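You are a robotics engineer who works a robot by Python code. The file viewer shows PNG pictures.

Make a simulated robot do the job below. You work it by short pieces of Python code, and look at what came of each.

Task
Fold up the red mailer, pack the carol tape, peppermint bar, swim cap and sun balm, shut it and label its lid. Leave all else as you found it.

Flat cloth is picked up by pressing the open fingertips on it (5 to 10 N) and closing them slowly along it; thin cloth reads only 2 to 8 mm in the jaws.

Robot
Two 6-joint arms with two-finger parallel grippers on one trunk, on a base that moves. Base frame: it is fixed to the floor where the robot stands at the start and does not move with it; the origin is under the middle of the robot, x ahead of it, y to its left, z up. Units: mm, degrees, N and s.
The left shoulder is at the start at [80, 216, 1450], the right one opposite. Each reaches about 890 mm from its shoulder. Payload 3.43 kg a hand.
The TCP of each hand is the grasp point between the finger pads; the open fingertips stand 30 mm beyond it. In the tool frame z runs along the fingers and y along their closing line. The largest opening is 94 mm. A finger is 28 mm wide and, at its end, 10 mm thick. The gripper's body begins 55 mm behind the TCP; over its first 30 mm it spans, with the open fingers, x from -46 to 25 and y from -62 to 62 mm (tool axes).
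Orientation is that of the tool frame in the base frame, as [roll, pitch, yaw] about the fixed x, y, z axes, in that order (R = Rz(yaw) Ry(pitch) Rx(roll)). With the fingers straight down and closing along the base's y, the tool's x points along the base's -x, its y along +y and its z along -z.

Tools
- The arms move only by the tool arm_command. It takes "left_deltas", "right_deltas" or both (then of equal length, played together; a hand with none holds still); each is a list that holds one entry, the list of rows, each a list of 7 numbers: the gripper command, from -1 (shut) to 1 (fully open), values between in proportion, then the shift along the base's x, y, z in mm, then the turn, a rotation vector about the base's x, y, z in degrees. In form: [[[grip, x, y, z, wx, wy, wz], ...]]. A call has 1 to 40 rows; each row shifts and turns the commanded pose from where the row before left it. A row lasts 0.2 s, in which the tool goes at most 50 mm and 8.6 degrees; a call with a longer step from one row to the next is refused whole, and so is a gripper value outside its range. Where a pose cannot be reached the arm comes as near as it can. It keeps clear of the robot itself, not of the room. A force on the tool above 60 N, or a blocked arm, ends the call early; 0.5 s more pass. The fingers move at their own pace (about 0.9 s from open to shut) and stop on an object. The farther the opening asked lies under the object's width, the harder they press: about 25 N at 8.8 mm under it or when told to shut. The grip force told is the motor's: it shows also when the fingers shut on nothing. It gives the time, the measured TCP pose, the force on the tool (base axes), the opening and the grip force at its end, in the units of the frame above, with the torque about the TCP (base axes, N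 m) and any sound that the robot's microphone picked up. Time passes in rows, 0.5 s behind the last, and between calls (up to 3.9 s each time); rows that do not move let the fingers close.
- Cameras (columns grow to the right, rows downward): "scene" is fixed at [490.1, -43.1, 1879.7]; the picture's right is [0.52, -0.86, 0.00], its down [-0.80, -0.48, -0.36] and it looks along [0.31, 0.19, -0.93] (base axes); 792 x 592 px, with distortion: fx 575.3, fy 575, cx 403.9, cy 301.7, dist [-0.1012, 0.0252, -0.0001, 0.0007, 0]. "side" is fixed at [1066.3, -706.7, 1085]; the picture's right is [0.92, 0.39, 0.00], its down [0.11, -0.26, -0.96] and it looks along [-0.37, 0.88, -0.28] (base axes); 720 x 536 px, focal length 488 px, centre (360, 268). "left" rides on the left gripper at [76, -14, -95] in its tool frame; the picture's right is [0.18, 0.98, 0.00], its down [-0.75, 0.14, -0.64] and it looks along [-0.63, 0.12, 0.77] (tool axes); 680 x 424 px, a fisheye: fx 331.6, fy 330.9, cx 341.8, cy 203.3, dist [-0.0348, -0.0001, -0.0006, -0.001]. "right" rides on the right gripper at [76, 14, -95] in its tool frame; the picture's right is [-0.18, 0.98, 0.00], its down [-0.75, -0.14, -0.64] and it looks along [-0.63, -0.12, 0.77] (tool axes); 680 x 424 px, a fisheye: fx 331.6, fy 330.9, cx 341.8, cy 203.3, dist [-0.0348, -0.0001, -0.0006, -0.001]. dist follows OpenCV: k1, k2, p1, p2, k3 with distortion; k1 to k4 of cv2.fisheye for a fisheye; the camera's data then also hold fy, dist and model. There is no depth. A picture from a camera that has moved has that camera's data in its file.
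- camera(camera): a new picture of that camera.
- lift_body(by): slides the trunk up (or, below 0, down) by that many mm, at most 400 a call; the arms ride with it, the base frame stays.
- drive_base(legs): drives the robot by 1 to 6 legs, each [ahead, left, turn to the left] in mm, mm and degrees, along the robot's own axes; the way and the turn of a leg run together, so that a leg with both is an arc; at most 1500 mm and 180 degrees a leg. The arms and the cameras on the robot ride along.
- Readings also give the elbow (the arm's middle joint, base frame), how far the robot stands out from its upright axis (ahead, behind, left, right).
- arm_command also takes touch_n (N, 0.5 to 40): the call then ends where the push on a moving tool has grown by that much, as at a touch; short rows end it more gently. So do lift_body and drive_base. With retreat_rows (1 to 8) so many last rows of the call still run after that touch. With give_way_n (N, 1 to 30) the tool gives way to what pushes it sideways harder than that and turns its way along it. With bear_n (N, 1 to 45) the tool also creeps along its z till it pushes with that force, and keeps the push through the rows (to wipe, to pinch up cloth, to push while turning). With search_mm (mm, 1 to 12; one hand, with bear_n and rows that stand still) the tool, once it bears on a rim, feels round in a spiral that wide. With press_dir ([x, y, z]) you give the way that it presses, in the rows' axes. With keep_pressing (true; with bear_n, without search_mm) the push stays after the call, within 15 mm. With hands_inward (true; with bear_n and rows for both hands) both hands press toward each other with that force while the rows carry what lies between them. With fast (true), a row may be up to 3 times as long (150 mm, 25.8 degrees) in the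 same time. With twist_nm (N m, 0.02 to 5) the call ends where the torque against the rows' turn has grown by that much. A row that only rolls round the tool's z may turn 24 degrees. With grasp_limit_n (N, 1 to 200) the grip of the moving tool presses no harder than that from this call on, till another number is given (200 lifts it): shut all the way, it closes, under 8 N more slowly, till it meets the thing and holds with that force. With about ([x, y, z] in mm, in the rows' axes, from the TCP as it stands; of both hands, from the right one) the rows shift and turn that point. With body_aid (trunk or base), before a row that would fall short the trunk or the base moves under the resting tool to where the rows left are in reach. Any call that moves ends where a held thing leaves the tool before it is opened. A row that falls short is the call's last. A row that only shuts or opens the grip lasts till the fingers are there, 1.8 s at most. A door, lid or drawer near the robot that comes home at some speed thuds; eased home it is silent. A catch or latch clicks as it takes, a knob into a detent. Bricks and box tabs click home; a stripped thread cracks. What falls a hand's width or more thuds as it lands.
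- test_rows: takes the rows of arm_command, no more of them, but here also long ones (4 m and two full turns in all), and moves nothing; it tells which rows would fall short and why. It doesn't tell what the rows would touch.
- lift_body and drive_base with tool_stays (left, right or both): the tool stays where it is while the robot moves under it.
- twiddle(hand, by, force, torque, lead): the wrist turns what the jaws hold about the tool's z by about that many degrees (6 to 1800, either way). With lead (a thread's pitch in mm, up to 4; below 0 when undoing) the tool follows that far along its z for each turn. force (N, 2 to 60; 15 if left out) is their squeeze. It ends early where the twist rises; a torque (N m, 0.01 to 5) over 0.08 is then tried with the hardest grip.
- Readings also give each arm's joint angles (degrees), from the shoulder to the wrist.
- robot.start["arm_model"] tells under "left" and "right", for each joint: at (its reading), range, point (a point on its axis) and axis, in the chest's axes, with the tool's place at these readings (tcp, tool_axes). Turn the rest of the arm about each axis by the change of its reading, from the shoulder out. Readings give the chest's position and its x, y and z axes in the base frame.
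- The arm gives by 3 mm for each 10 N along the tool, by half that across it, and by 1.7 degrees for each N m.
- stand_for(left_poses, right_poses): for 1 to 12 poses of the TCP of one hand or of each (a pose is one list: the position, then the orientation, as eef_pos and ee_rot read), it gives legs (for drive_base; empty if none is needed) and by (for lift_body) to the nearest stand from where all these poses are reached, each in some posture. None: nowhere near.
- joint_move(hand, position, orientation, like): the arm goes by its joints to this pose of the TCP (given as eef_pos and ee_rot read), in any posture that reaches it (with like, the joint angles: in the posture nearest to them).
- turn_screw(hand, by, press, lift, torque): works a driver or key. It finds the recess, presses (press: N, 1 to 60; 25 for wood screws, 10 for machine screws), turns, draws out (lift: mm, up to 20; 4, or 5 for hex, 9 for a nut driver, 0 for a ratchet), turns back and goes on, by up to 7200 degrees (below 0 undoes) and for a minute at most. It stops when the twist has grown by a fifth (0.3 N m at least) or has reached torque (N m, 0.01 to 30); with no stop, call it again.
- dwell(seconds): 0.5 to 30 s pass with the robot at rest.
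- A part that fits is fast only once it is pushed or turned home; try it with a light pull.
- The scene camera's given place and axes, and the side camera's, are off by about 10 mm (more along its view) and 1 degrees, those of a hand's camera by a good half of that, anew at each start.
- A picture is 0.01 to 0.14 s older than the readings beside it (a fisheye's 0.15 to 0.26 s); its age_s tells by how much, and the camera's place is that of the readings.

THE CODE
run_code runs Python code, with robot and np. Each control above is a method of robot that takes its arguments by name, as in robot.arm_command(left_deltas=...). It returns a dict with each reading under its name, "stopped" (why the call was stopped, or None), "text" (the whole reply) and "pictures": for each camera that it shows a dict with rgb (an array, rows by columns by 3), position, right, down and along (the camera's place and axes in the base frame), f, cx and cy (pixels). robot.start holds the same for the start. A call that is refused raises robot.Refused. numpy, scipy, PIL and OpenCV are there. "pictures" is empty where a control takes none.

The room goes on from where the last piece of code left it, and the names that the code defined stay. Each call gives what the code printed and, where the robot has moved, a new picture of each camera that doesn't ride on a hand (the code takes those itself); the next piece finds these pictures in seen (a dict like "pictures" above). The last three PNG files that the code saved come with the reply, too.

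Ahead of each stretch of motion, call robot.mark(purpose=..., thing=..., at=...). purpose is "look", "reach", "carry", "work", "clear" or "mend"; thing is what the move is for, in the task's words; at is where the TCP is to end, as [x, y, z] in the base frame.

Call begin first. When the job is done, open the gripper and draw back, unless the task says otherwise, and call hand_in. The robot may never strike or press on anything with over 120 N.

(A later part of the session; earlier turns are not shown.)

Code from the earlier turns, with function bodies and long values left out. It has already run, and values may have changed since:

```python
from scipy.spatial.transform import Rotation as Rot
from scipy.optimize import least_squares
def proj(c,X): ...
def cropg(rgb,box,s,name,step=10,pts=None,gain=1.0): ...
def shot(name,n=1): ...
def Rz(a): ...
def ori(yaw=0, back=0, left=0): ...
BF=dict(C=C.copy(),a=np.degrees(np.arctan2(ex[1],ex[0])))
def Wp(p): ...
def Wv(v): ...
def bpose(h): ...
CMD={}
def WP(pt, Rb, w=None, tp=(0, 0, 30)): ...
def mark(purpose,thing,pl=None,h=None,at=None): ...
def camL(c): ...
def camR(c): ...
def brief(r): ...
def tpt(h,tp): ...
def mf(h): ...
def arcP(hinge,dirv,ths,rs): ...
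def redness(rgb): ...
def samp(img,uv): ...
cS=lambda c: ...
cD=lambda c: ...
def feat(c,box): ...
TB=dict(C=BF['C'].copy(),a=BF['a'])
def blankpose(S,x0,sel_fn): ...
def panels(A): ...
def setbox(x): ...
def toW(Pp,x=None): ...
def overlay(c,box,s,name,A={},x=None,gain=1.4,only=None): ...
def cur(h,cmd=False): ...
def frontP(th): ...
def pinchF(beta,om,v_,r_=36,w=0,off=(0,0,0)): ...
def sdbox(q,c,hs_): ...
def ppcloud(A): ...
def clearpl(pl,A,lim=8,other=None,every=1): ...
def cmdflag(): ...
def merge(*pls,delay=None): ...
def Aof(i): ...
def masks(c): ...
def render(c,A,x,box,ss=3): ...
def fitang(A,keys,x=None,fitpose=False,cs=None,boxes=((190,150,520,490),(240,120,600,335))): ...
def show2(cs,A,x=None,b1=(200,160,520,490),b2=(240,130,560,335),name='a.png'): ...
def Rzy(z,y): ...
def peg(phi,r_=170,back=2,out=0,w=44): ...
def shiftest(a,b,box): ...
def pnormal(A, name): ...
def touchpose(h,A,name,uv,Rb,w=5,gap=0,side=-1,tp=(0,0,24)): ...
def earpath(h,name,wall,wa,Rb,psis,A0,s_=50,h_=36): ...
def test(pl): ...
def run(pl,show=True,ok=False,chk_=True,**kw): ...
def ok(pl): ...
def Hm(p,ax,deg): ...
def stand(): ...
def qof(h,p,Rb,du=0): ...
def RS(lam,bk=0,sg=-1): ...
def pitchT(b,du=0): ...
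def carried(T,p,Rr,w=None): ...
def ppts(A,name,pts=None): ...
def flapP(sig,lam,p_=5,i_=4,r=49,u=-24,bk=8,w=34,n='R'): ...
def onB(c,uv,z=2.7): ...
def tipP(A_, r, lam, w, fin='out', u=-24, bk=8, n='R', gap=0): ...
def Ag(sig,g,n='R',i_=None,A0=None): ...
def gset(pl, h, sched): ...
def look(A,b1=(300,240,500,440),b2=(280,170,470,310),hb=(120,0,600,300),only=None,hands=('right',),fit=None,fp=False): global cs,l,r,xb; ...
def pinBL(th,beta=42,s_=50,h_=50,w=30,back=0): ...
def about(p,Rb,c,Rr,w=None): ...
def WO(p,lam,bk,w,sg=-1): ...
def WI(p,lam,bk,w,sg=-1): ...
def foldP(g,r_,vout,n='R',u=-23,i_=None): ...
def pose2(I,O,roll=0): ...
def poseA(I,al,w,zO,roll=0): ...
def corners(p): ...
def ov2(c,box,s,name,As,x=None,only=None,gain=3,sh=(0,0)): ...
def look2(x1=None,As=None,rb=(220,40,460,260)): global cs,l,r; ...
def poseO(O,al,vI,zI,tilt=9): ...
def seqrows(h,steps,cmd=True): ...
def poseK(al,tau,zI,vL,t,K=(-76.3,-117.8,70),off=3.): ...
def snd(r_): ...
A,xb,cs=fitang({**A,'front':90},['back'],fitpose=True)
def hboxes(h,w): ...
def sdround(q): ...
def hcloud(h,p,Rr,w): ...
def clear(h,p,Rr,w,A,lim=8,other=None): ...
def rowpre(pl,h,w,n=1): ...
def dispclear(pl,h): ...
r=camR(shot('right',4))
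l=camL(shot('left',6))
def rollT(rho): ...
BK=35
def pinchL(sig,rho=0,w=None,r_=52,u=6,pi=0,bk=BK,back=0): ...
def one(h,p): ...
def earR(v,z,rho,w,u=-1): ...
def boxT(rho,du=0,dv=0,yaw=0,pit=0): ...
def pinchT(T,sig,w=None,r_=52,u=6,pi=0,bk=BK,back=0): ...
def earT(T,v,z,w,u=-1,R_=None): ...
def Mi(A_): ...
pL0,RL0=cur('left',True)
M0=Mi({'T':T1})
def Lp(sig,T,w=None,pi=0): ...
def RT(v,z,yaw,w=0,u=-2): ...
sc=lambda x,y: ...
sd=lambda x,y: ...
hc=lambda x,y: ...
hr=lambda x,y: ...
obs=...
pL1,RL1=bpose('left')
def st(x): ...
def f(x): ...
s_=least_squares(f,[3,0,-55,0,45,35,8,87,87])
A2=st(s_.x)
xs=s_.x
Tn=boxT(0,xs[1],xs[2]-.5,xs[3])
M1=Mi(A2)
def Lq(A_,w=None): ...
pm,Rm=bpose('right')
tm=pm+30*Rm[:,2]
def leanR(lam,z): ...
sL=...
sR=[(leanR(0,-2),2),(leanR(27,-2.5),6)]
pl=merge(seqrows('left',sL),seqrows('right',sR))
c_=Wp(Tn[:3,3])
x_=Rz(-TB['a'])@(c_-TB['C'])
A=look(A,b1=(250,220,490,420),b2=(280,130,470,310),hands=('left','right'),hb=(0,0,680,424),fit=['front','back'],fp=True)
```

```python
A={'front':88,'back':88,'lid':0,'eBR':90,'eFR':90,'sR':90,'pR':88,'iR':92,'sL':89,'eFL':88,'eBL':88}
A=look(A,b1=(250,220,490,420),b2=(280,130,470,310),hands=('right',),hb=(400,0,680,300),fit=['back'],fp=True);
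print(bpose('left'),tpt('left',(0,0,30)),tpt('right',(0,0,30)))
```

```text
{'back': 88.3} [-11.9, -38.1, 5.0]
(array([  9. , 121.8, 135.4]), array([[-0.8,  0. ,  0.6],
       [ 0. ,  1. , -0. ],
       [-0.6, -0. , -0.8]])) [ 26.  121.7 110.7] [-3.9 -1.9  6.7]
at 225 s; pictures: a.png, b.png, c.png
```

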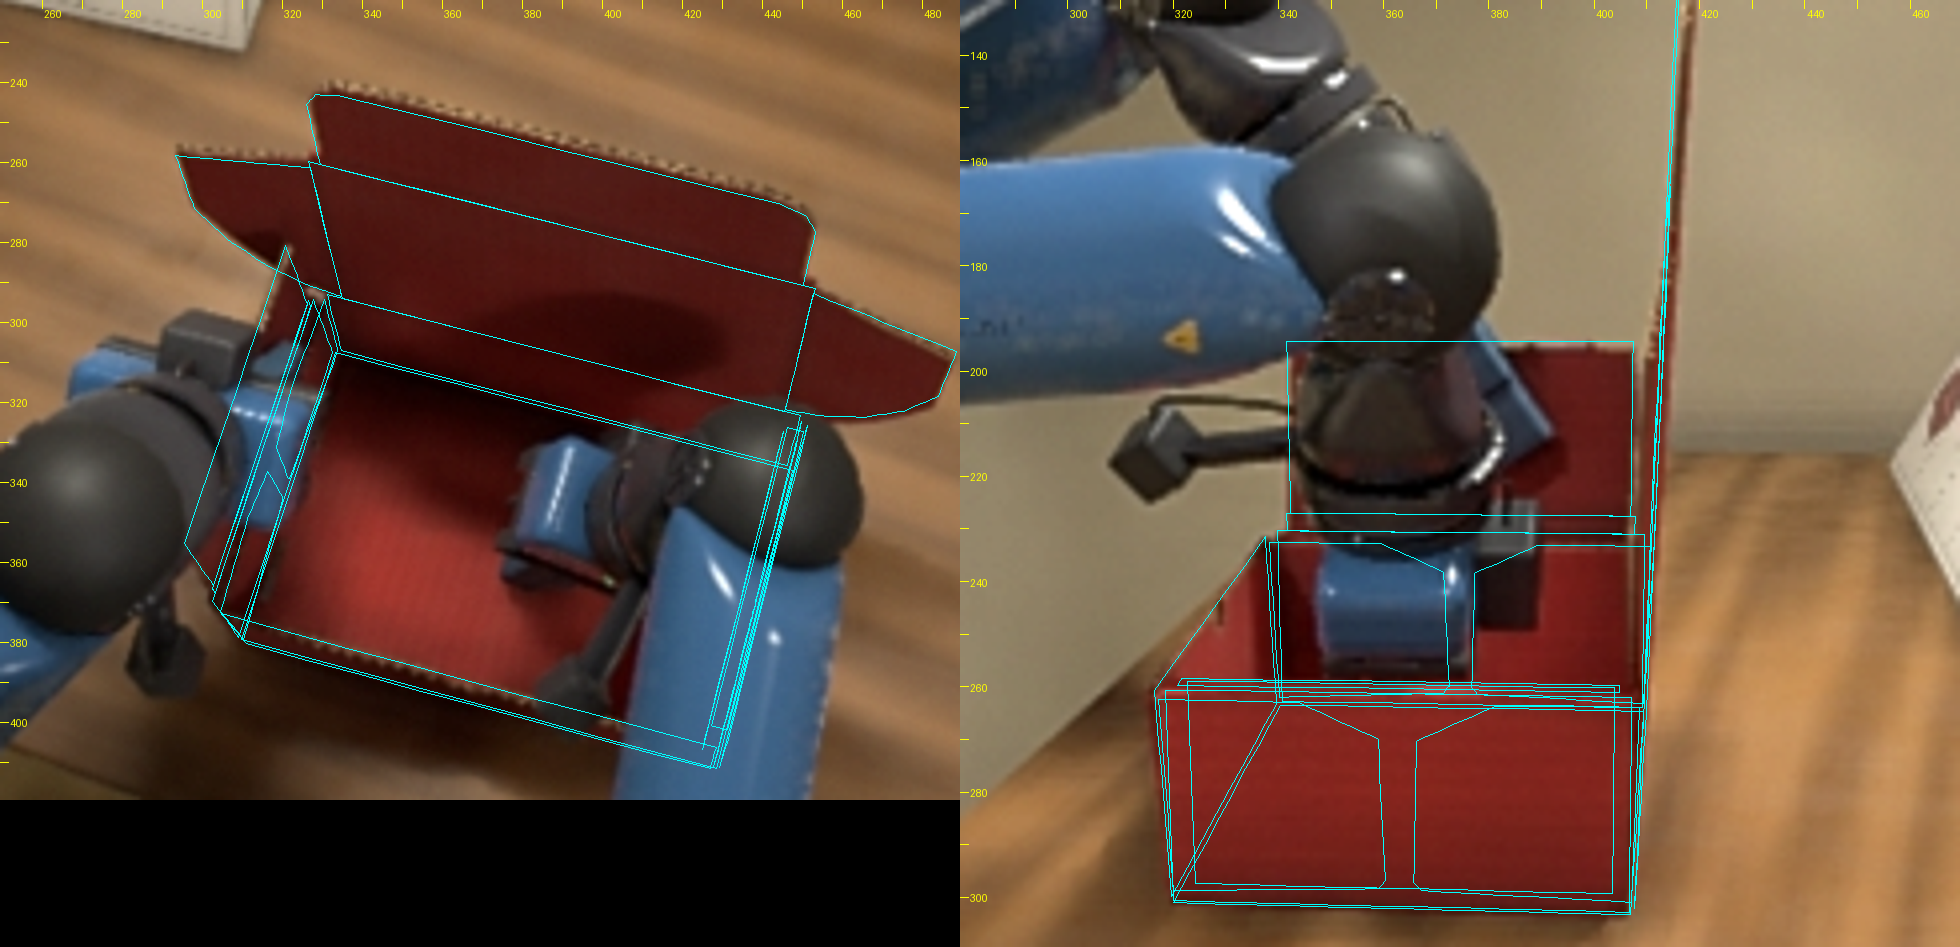

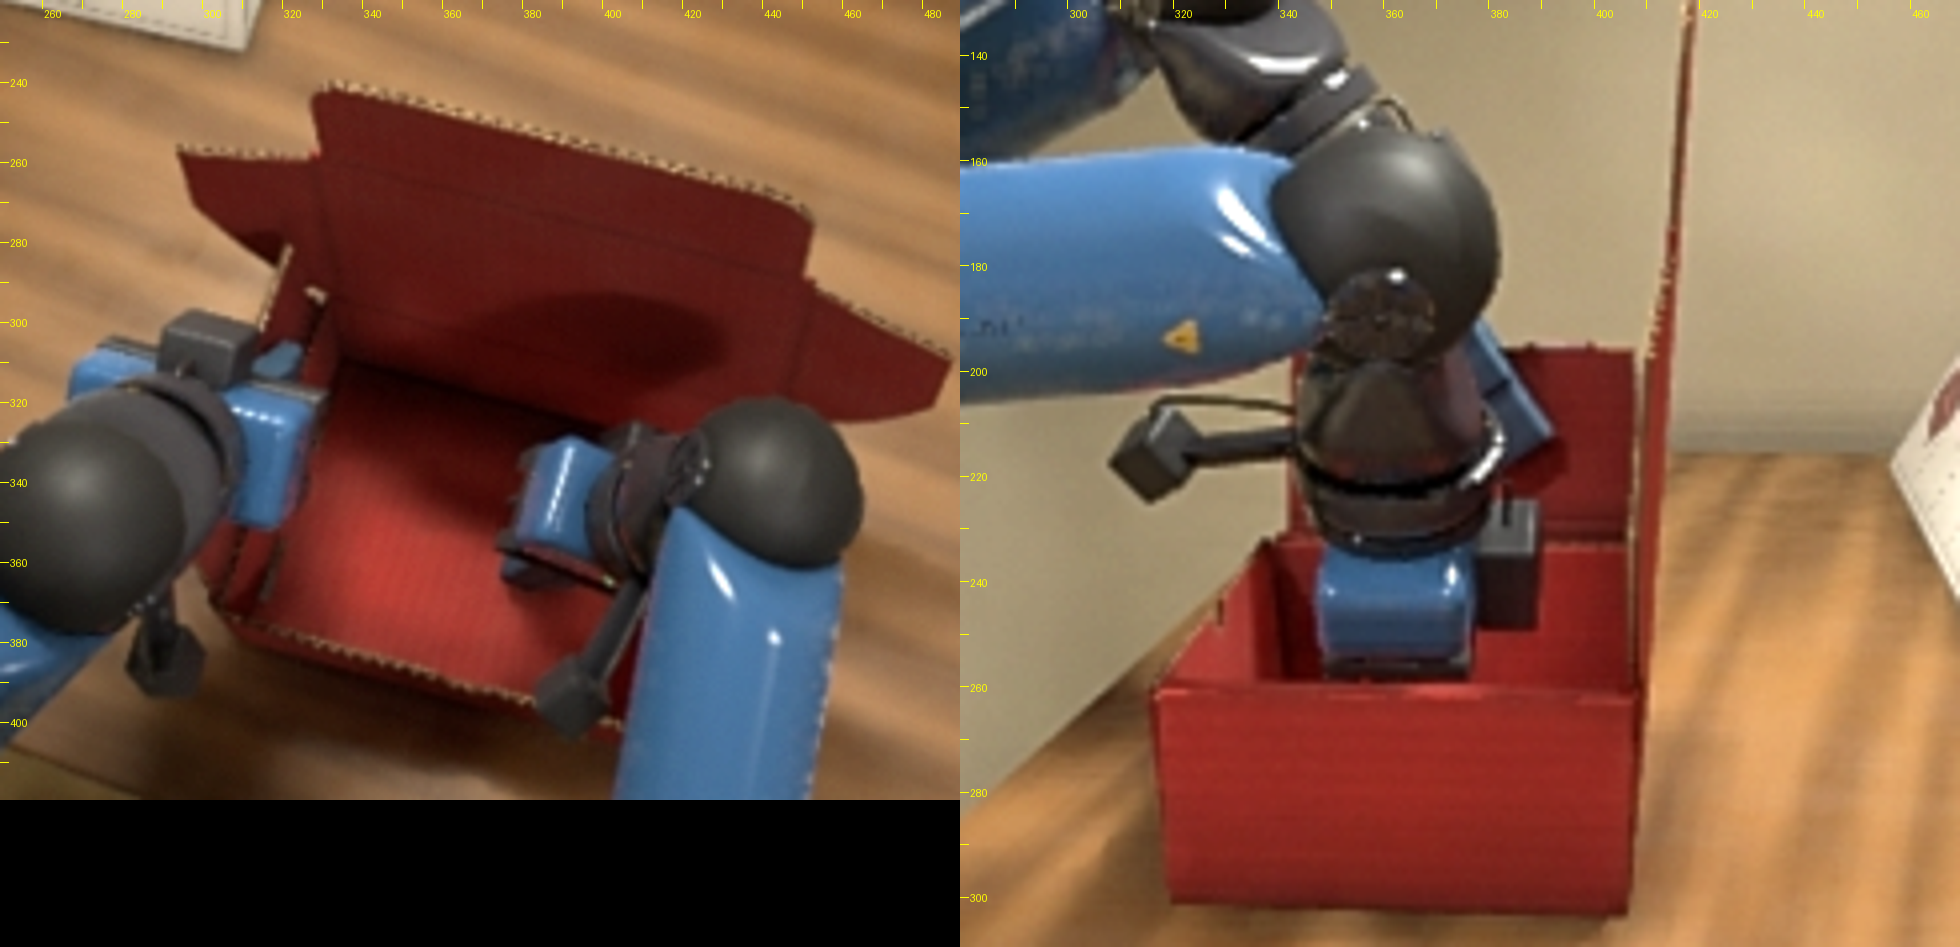

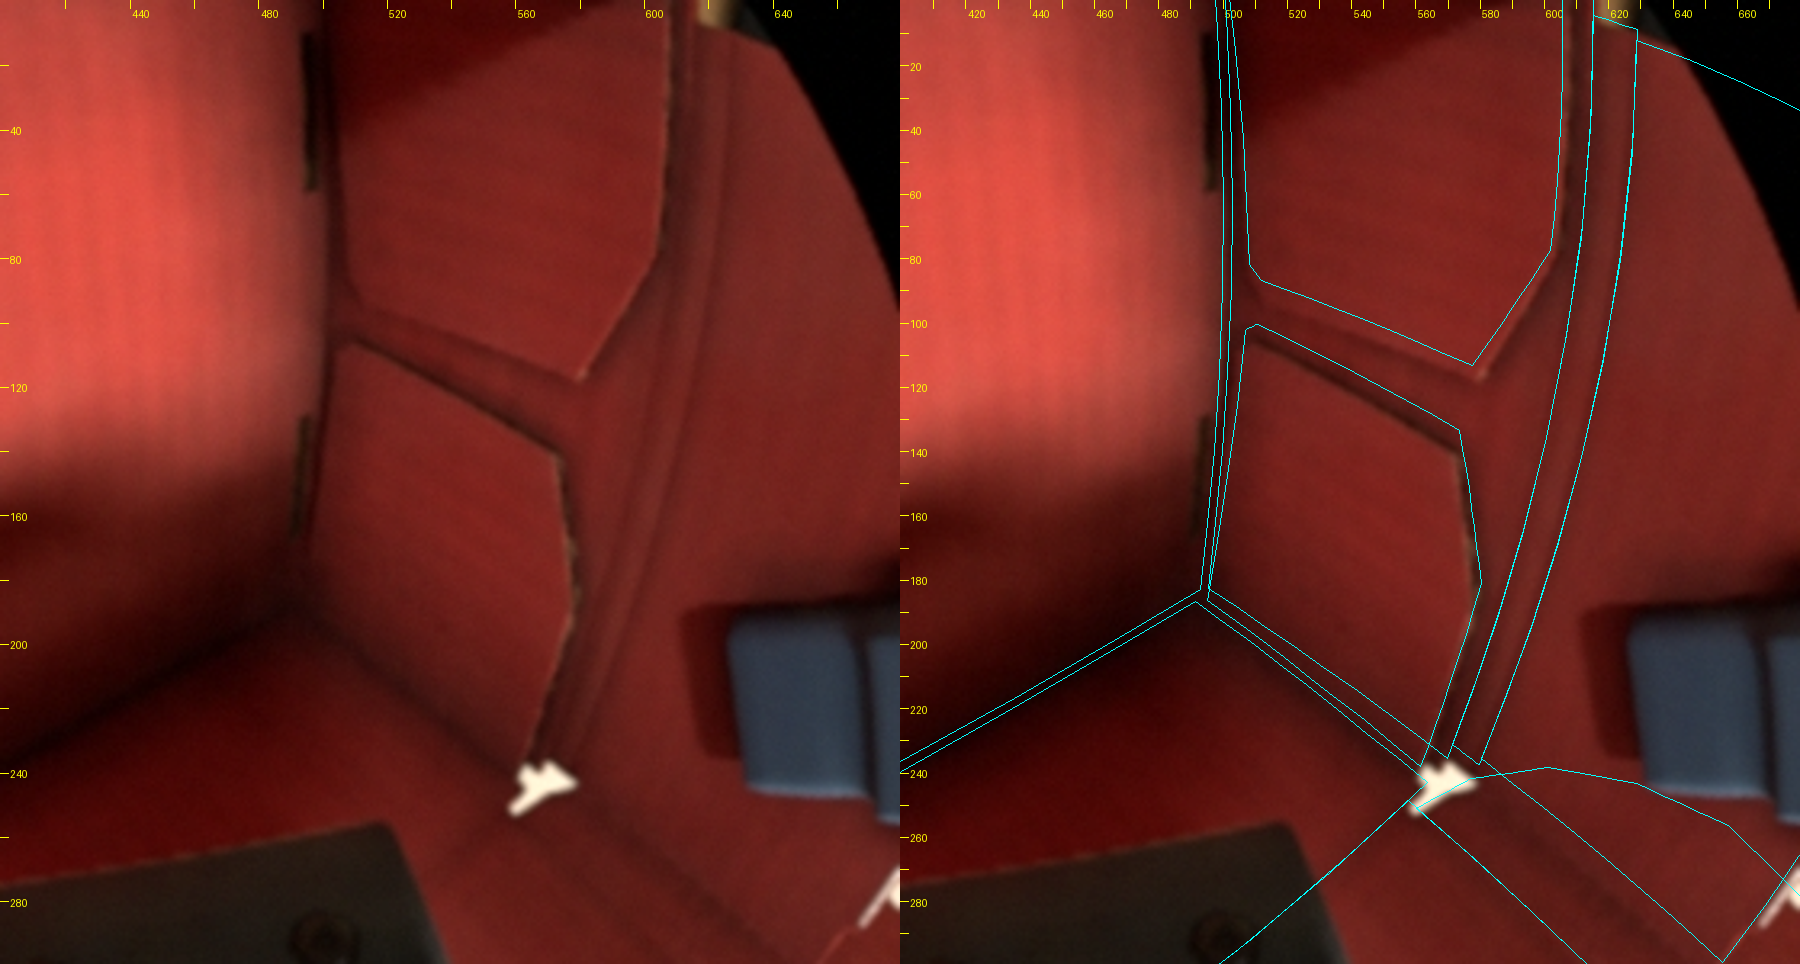

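```python
def cornP(pt,lam,w,fin,bk=BK): return WP(pt,RS(lam,bk,1),w,(14,(1 if fin=='out' else -1)*w/2,30))
def panP(g,D,u=14,vh=119,i_=6):
    a,b=np.radians([g-i_,g]); return np.array([u,vh-7.5*np.sin(a)-(D-7.5)*np.sin(b)+1.35*np.cos(b),74.85+7.5*np.cos(a)+(D-7.5)*np.cos(b)+1.35*np.sin(b)])
st_=[(cornP(panP(2,29,vh=121,i_=0),3,22,'out'),1),(cornP(panP(10,30,vh=120,i_=2),8,38,'out'),1),(cornP(panP(32,32),15,54,'out'),2),(cornP(panP(58,34),20,54,'out'),2),(cornP(panP(84,36),22,48,'out'),3)]
pl=seqrows('left',st_); pl['rows']['right']=[[-1.,*Wv((0,0,-1.)),0,0,0]]*2+[[-1.,0,0,0,0,0,0]]*(len(pl['rows']['left'])-2)
for h in pl['rows']: pl['rows'][h]+=[[pl['rows'][h][-1][0],0,0,0,0,0,0]]*2
gs=[0,2,10,21,32,45,58,67,75,84]
print(ok(pl)); clearpl(pl,lambda i:{**A,'pL':max(gs[i]-6,0),'iL':min(gs[i],6)},25)
```

```text
True
left 0 [ 26. 120. 112.] [(-3, 'fing+', 'iL'), (19, 'tip+', 'pL')]
left 1 [ 25. 111. 112.] [(-2, 'fing+', 'iL'), (19, 'tip+', 'pL')]
left 2 [ 25.  99. 115.] [(-1, 'tip+', 'iL'), (19, 'tip+', 'pL')]
left 3 [ 25.  89. 117.] [(-1, 'tip+', 'iL'), (17, 'tip+', 'pL'), (25, 'tip+', 'sL')]
left 4 [ 25.  80. 118.] [(-2, 'tip+', 'iL'), (16, 'tip+', 'pL'), (24, 'tip+', 'sL')]
left 5 [ 25.  74. 115.] [(-2, 'tip+', 'iL'), (14, 'tip+', 'pL'), (23, 'tip+', 'sL')]
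left 6 [ 25.  69. 111.] [(-2, 'tip+', 'iL'), (16, 'tip+', 'pL'), (24, 'tip+', 'sL')]
left 7 [ 25.  67. 107.] [(-3, 'tip+', 'iL'), (15, 'tip+', 'pL'), (24, 'tip+', 'sL')]
left 8 [ 25.  66. 102.] [(-4, 'tip+', 'iL'), (16, 'tip+', 'pL'), (25, 'tip+', 'sL')]
left 9 [25. 64. 97.] [(-3, 'tip+', 'iL'), (16, 'fing+', 'pL'), (23, 'fing+', 'sL')]
at 225 s; pictures: scene, side
```

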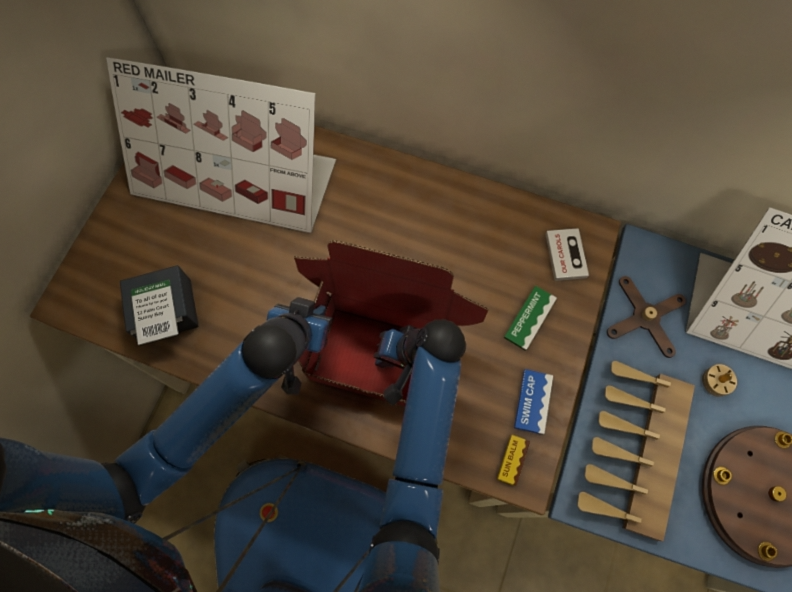

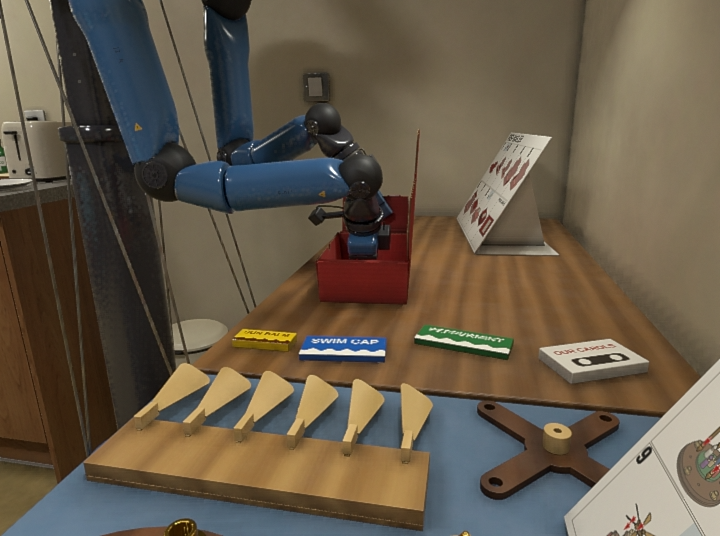

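```python
pl=rowpre(seqrows('left',st_),'left',15,1); n_=len(pl['rows']['left'])
pl['rows']['right']=[[-1.,0,0,0,0,0,0]]+[[-1.,*map(float,Wv((0,0,-1.))),0,0,0]]*2+[[-1.,0,0,0,0,0,0]]*(n_-3)
for h in pl['rows']: pl['rows'][h]+=[[pl['rows'][h][-1][0],0,0,0,0,0,0]]*2
mark('work','red mailer: fold the left inner wall over',pl,'left'); r_=run(pl); print(mf('left'),mf('right'))
CMD['right']=(CMD['right'][0]+(0,0,-2.),CMD['right'][1])
def lookL(As,lb=(160,0,520,260),rb=(420,0,680,300),only=('sL','pL','iL','eBL','eFL','back','front')):
    global l,r,cs
    l=camL(shot('left',2)); r=camR(shot('right',2)); cs=[cS(shot('scene',1)),cD(shot('side',2))]
    ov2(l,lb,4,'a.png',As,None,only,gain=2.2); ov2(r,rb,3.5,'b.png',As,None,only,gain=2.2); ov2(cs[1],(295,190,425,310),8,'c.png',As,None,only,gain=2)
lookL([{**A,'pL':78,'iL':6}])
```

```text
t 229.1 stopped: None
  left tip [24.6 65.4 98.6] z [0.578, -0.302, -0.758] F [0.4 2.1 4.5] T [0.2, -0.06, 0.0] w 48.6 0.4 q [-28. -10. 116.  -4. -66.  40.]
  right tip [-4.  -2.1  6.2] z [0.007, 0.452, -0.892] F [ 1.8 -0.  11.1] T [0.09, -0.01, -0.05] w 0.0 17.8 q [ -9.   4.  90.  27. -91.   6.]
[0.3 2.  4.3] [ 1.1  0.9 11. ]
at 229 s; pictures: scene, side, a.png, b.png, c.png
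```

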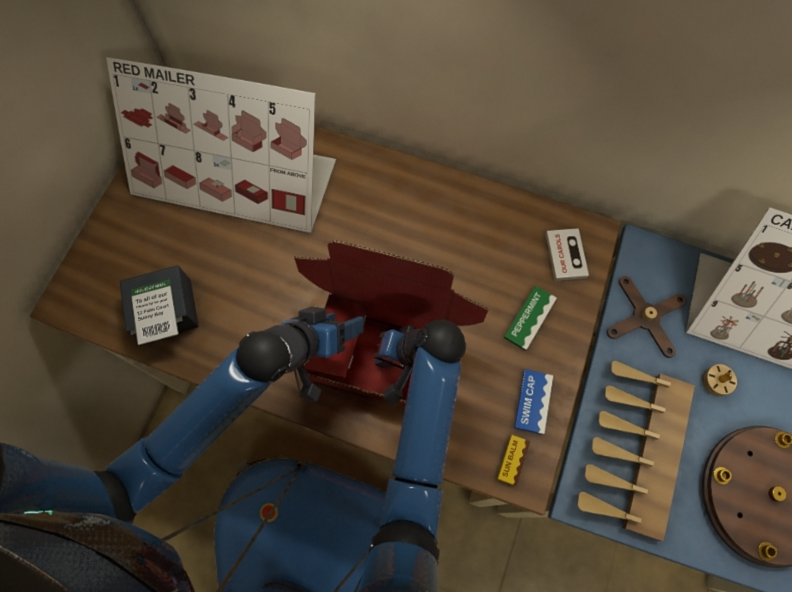

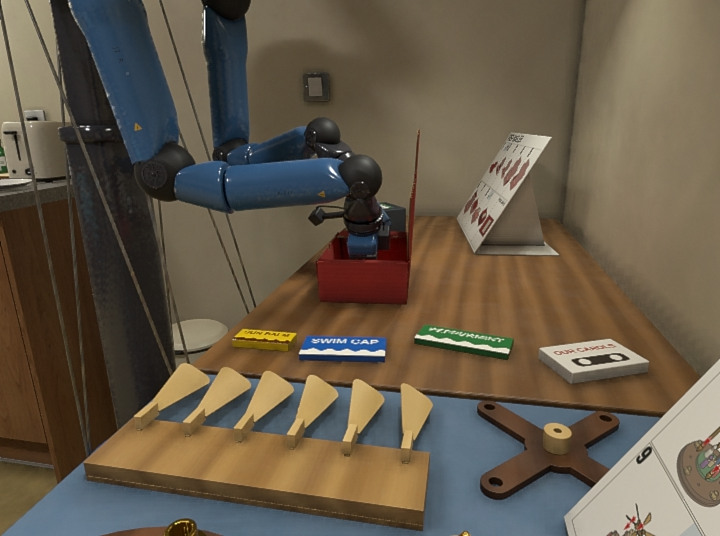

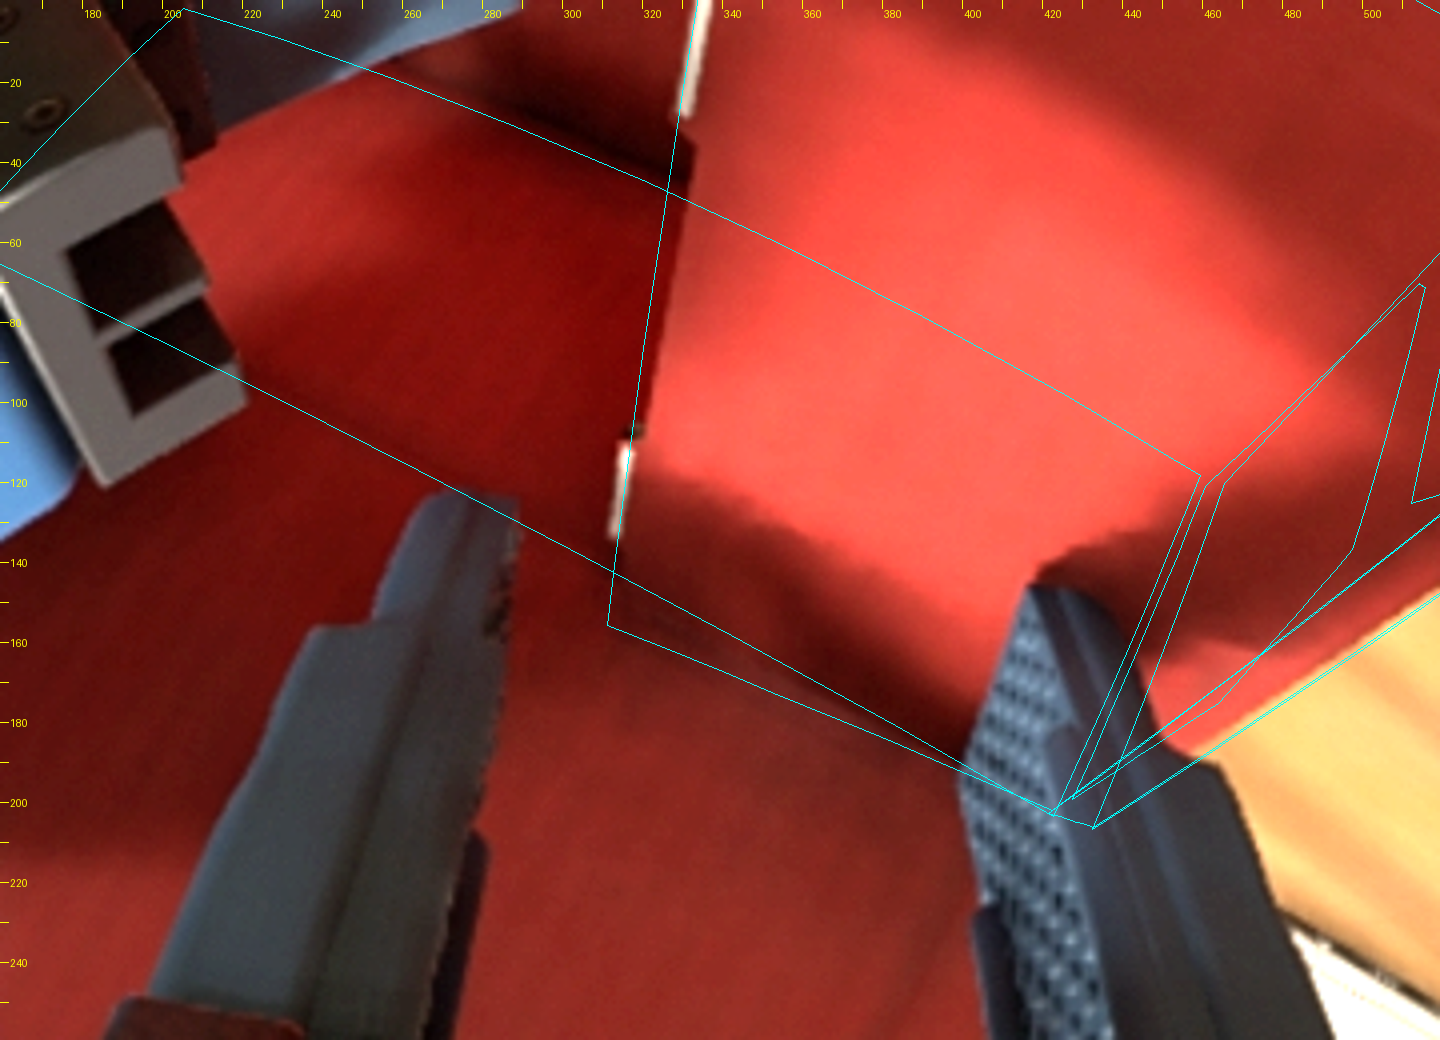

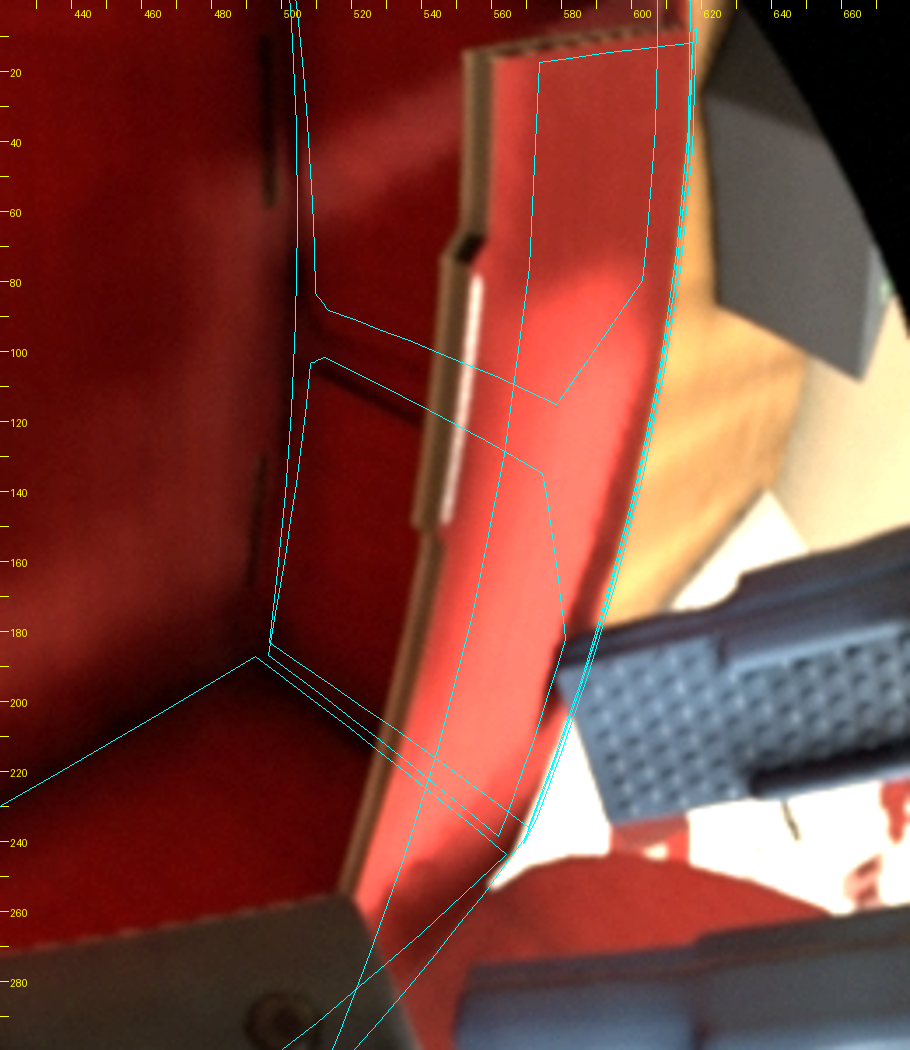

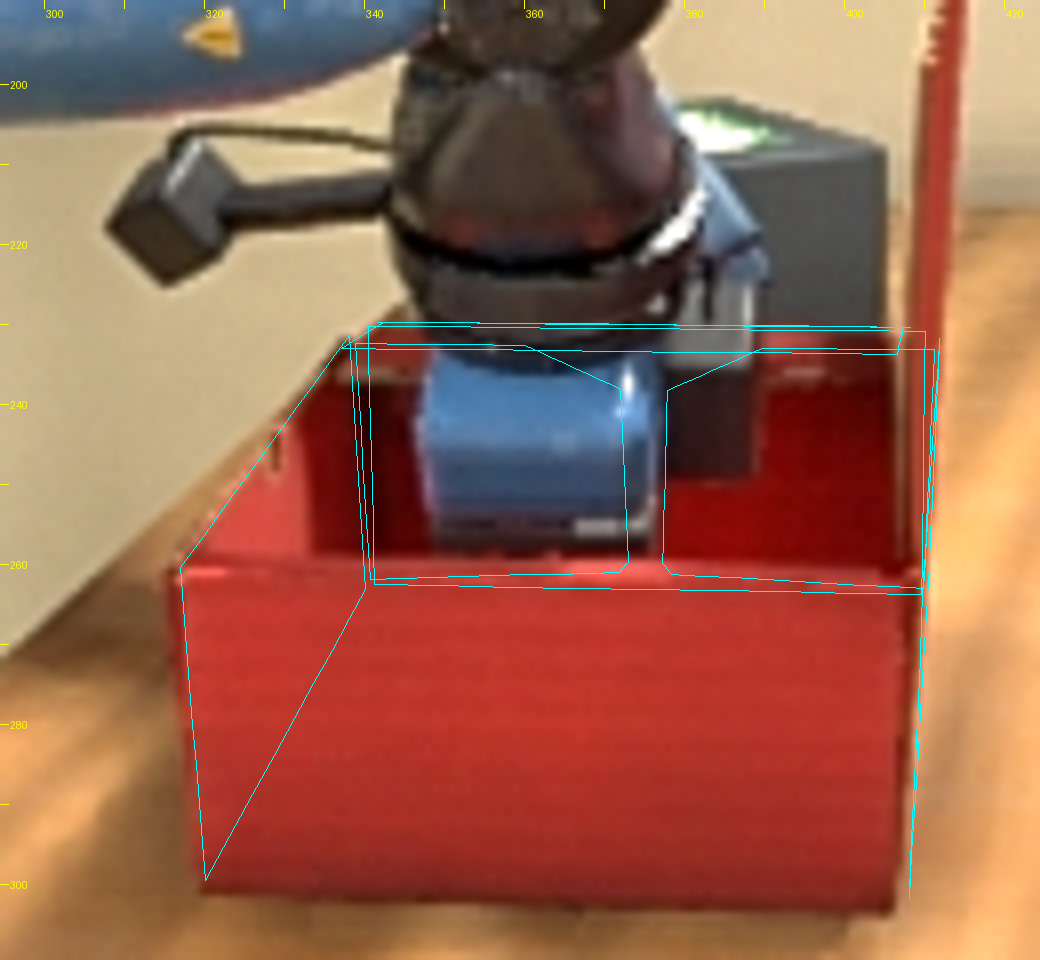

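```python
obs=[(r,'iL',(-70.3,266.7),(556,13.5)),(r,'iL',(-53,270.7),(549,73)),(r,'iL',(-28,270.7),(540,149)),(l,'iL',(-28,270.7),(328.5,28.5)),(l,'iL',(28,270.7),(314,109.5)),(l,'iL',(53,270.7),(311.5,133.5))]
pc=tpt('left',(14,24.3,30)); print(pc)
def f(x):
    A_={**A,'sL':x[0],'pL':x[1],'iL':x[2],'T':boxT(0,x[3])}
    d=(pc-ppts(A_,'iL',[(0,230)])[0])@(-pnormal(A_,'iL'))-1.35
    return np.concatenate([(proj(c,[Wp(ppts(A_,n,[uv])[0])])[0]-px)*.4 for c,n,uv,px in obs]+[[d*1.5,.3*(x[0]-90)]])
s_=least_squares(f,[89,50,38,0]); print(s_.x.round(1),s_.fun.round(1)); x=s_.x
A3={**A,'sL':x[0],'pL':x[1],'iL':x[2]}
ov2(r,(530,0,650,80),12,'a.png',[A3],None,('sL','pL','iL'),gain=2.5); cropg(r['rgb'],(530,0,650,80),12,'b.png',gain=2.5)
cropg(l['rgb'],(380,0,680,260),5,'c.png',gain=1.6);
```

```text
[13.1 84.9 82. ]
[91.4 70.  16.9  0.9] [ 0.3  0.8  0.   0.2  0.2 -0.9 -0.8 -0.4  0.5 -0.1  0.4 -0.3  0.1  0.4]
at 229 s; pictures: a.png, b.png, c.png
```

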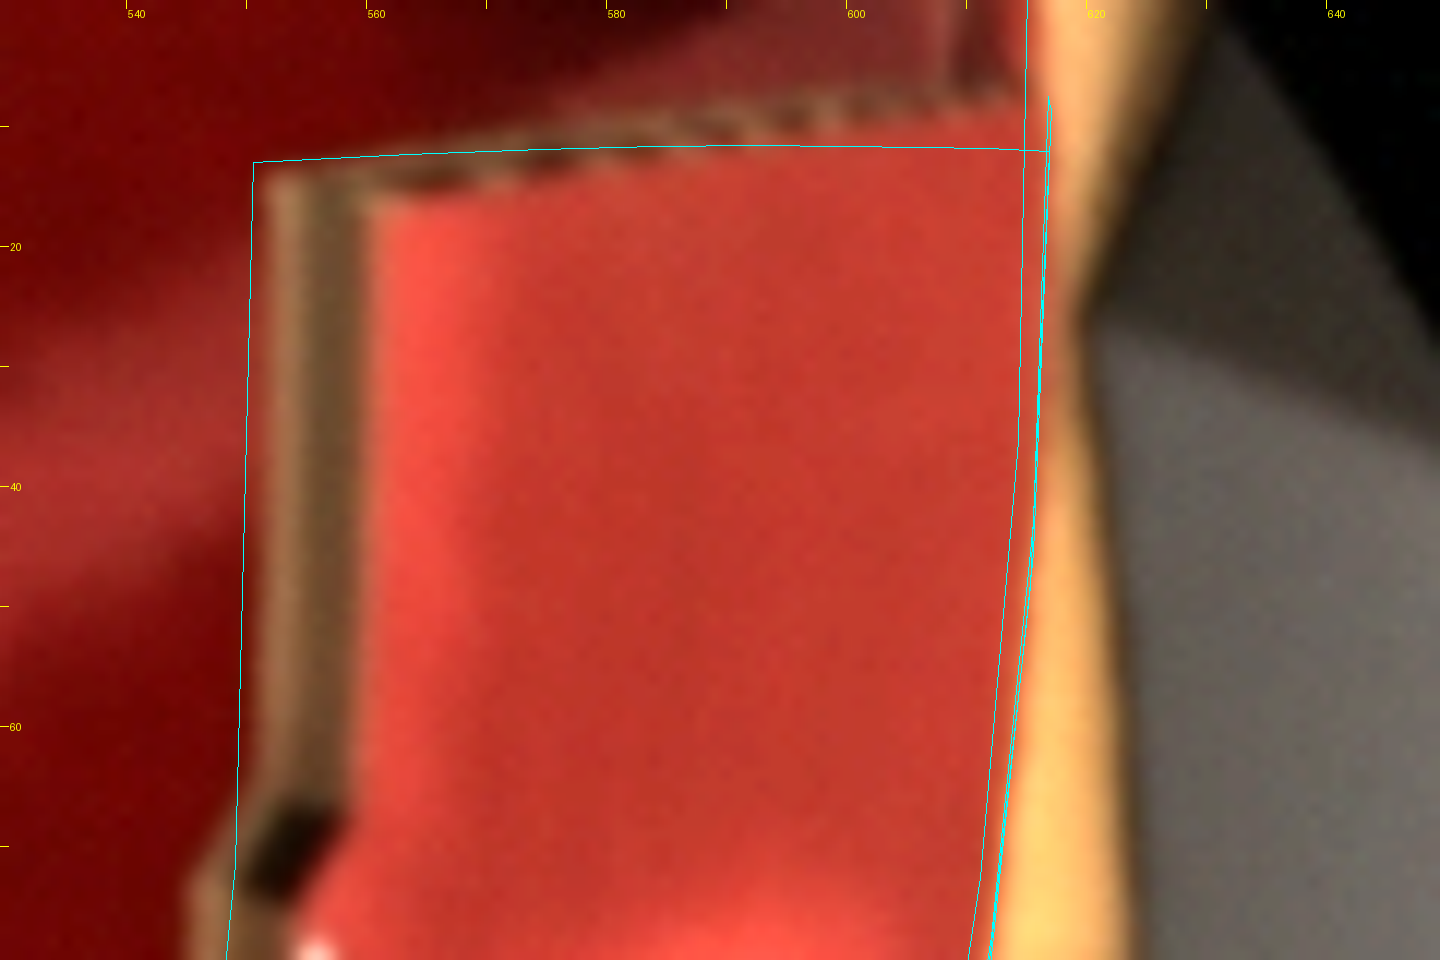

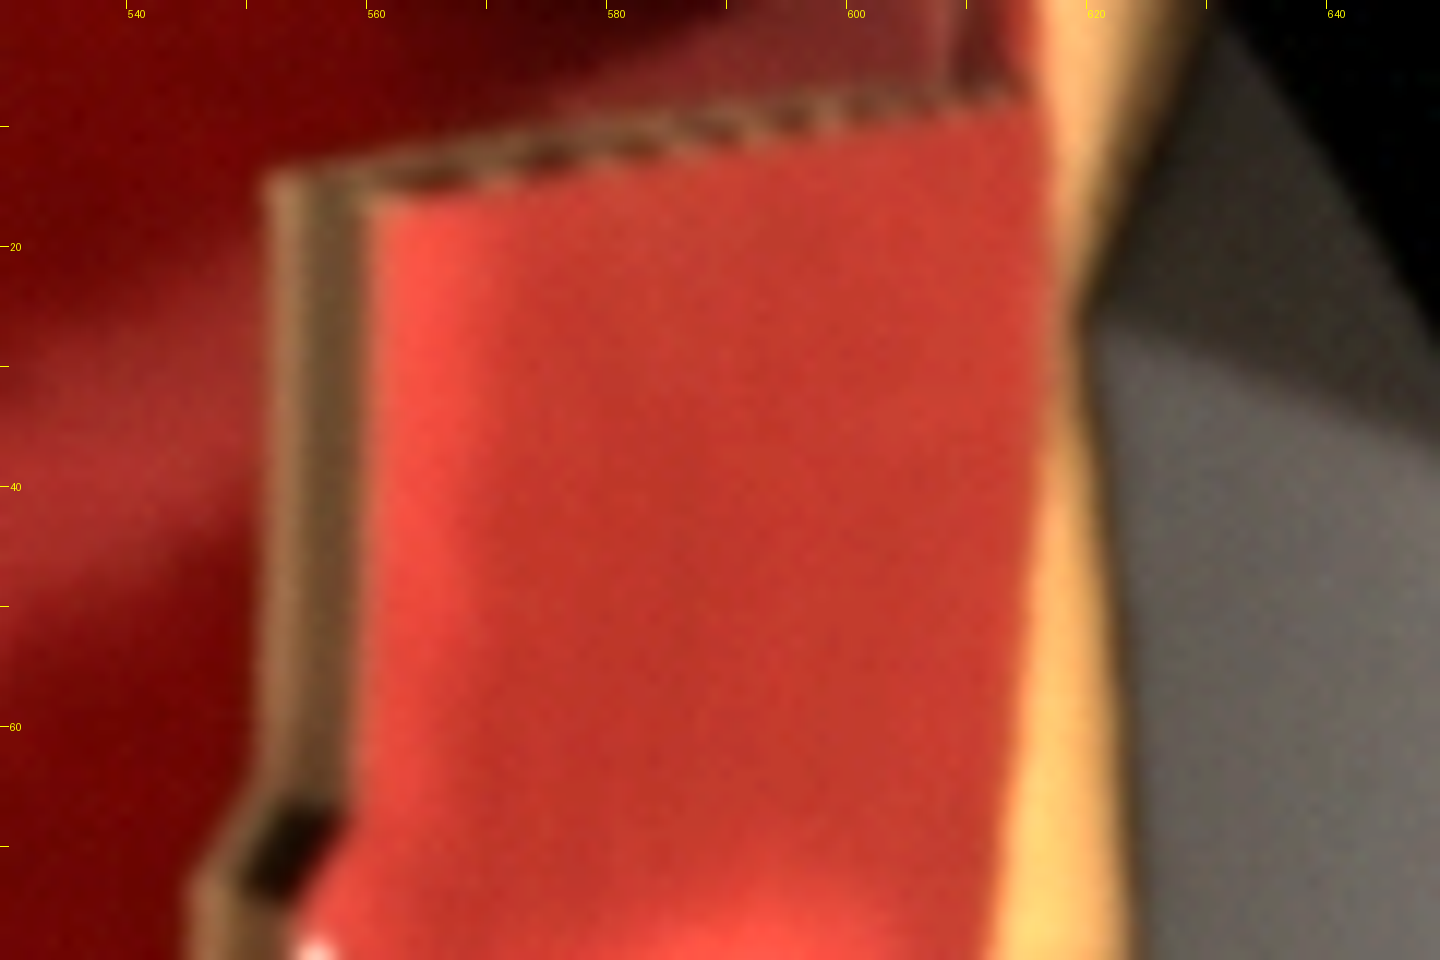

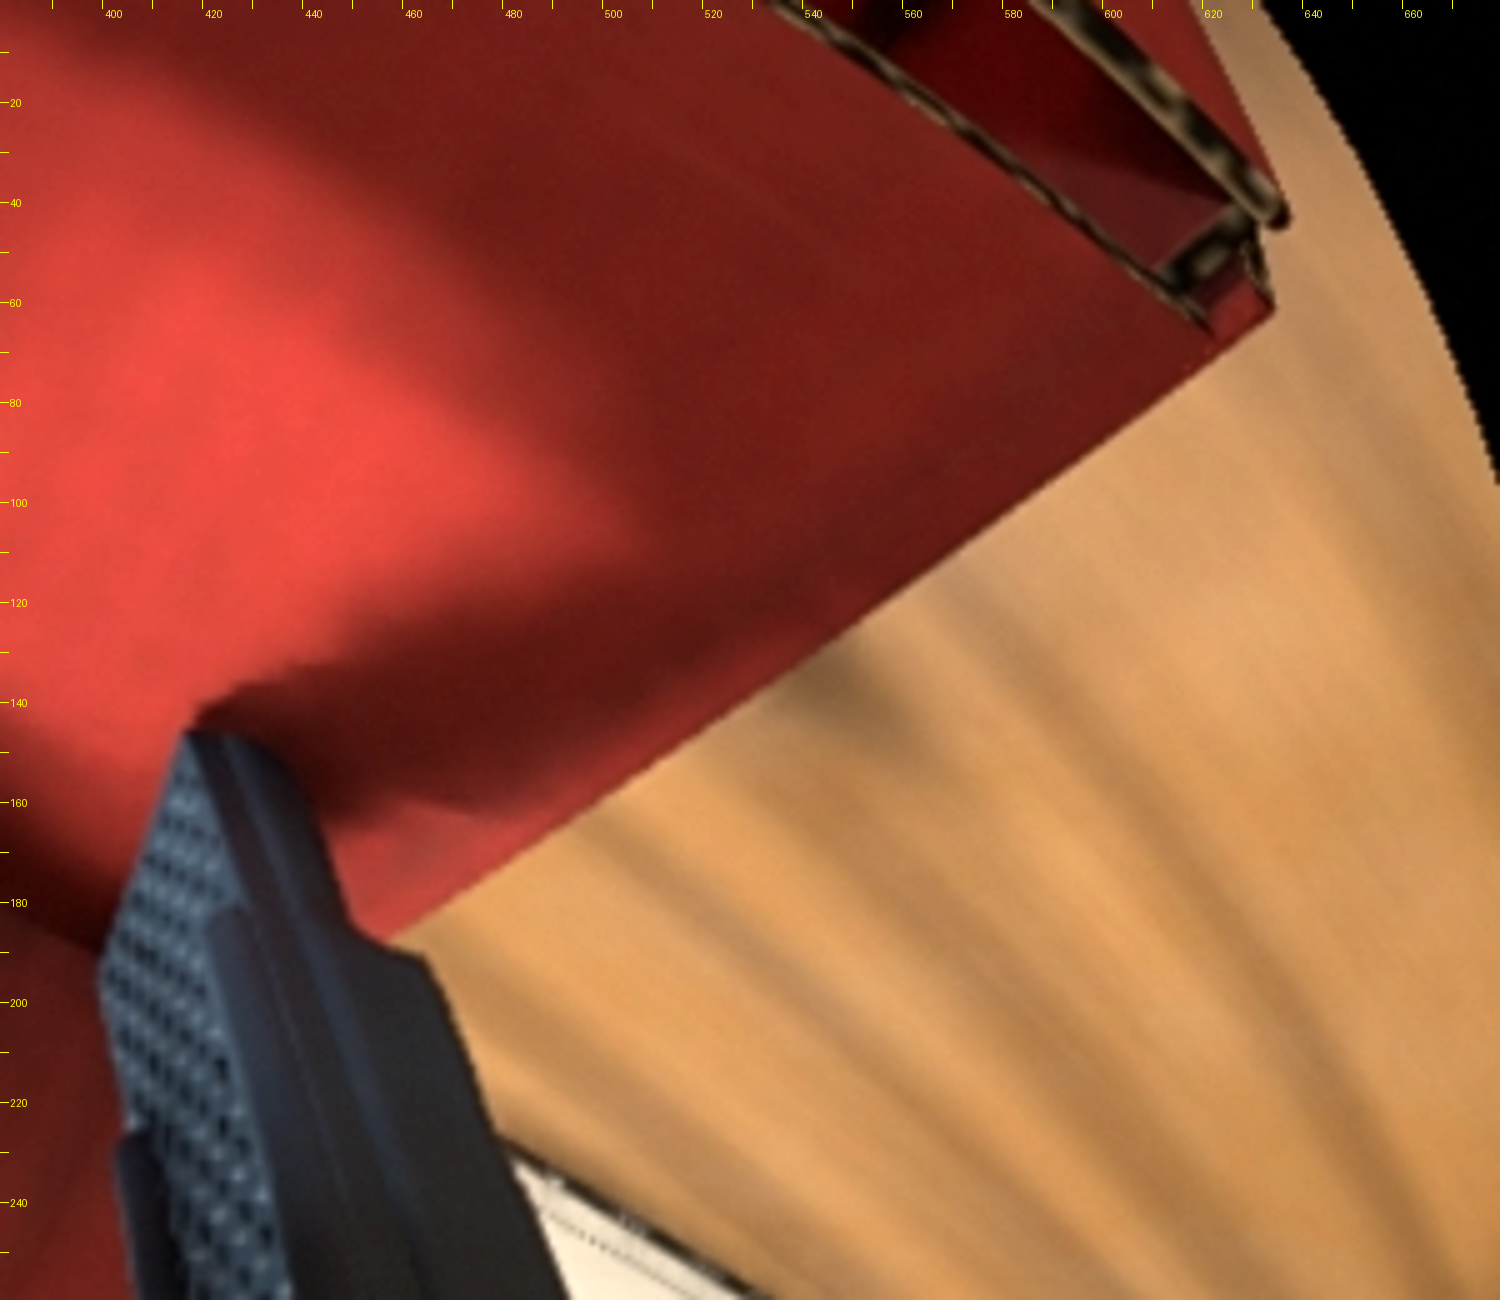

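```python
st_=[(cornP((14,84,79.5),14,22,'out'),2),(cornP((14,83,79.5),4,16,'out'),2),(cornP((14,67,78.5),-3,16,'in'),1),(cornP((14,66.5,77.5),-3,70,'in'),3)]
pl=seqrows('left',st_); pl['rows']['left']+=[[pl['rows']['left'][-1][0],0,0,0,0,0,0]]*2
print(ok(pl)); clearpl(pl,{**A,'sL':91,'pL':72,'iL':18},30)
```

```text
True
left 0 [25. 64. 97.] [(-2, 'tip+', 'iL'), (14, 'tip+', 'pL'), (21, 'fing+', 'sL'), (25, 'tip+', 'eBL'), (26, 'tip-', 'other.body')]
left 1 [25. 70. 94.] [(-2, 'tip+', 'iL'), (14, 'tip+', 'pL'), (22, 'fing+', 'sL'), (26, 'tip+', 'eBL')]
left 2 [25. 75. 90.] [(-2, 'tip+', 'iL'), (14, 'tip+', 'pL'), (23, 'tip+', 'sL'), (26, 'tip+', 'eBL')]
left 3 [25. 75. 89.] [(-2, 'tip+', 'iL'), (15, 'tip+', 'pL'), (24, 'tip+', 'sL'), (27, 'tip+', 'eBL')]
left 4 [25. 76. 88.] [(-1, 'tip+', 'iL'), (16, 'tip+', 'pL'), (24, 'tip+', 'sL'), (28, 'tip+', 'eBL')]
left 5 [25. 75. 87.] [(-1, 'tip-', 'iL'), (16, 'tip+', 'pL'), (25, 'tip+', 'sL'), (29, 'tip+', 'eBL')]
left 6 [25. 83. 87.] [(-2, 'tip-', 'iL'), (0, 'tip+', 'pL'), (8, 'tip+', 'sL'), (16, 'tip+', 'eBL'), (29, 'tip+', 'eFL')]
left 7 [25. 92. 87.] [(-2, 'tip-', 'iL'), (2, 'tip+', 'pL'), (3, 'tip+', 'sL'), (15, 'tip+', 'eBL'), (28, 'tip+', 'eFL')]
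left 8 [ 25. 101.  87.] [(-2, 'tip-', 'iL'), (17, 'tip+', 'sL'), (18, 'tip+', 'pL'), (23, 'tip+', 'eBL')]
at 229 s; pictures: scene, side
```

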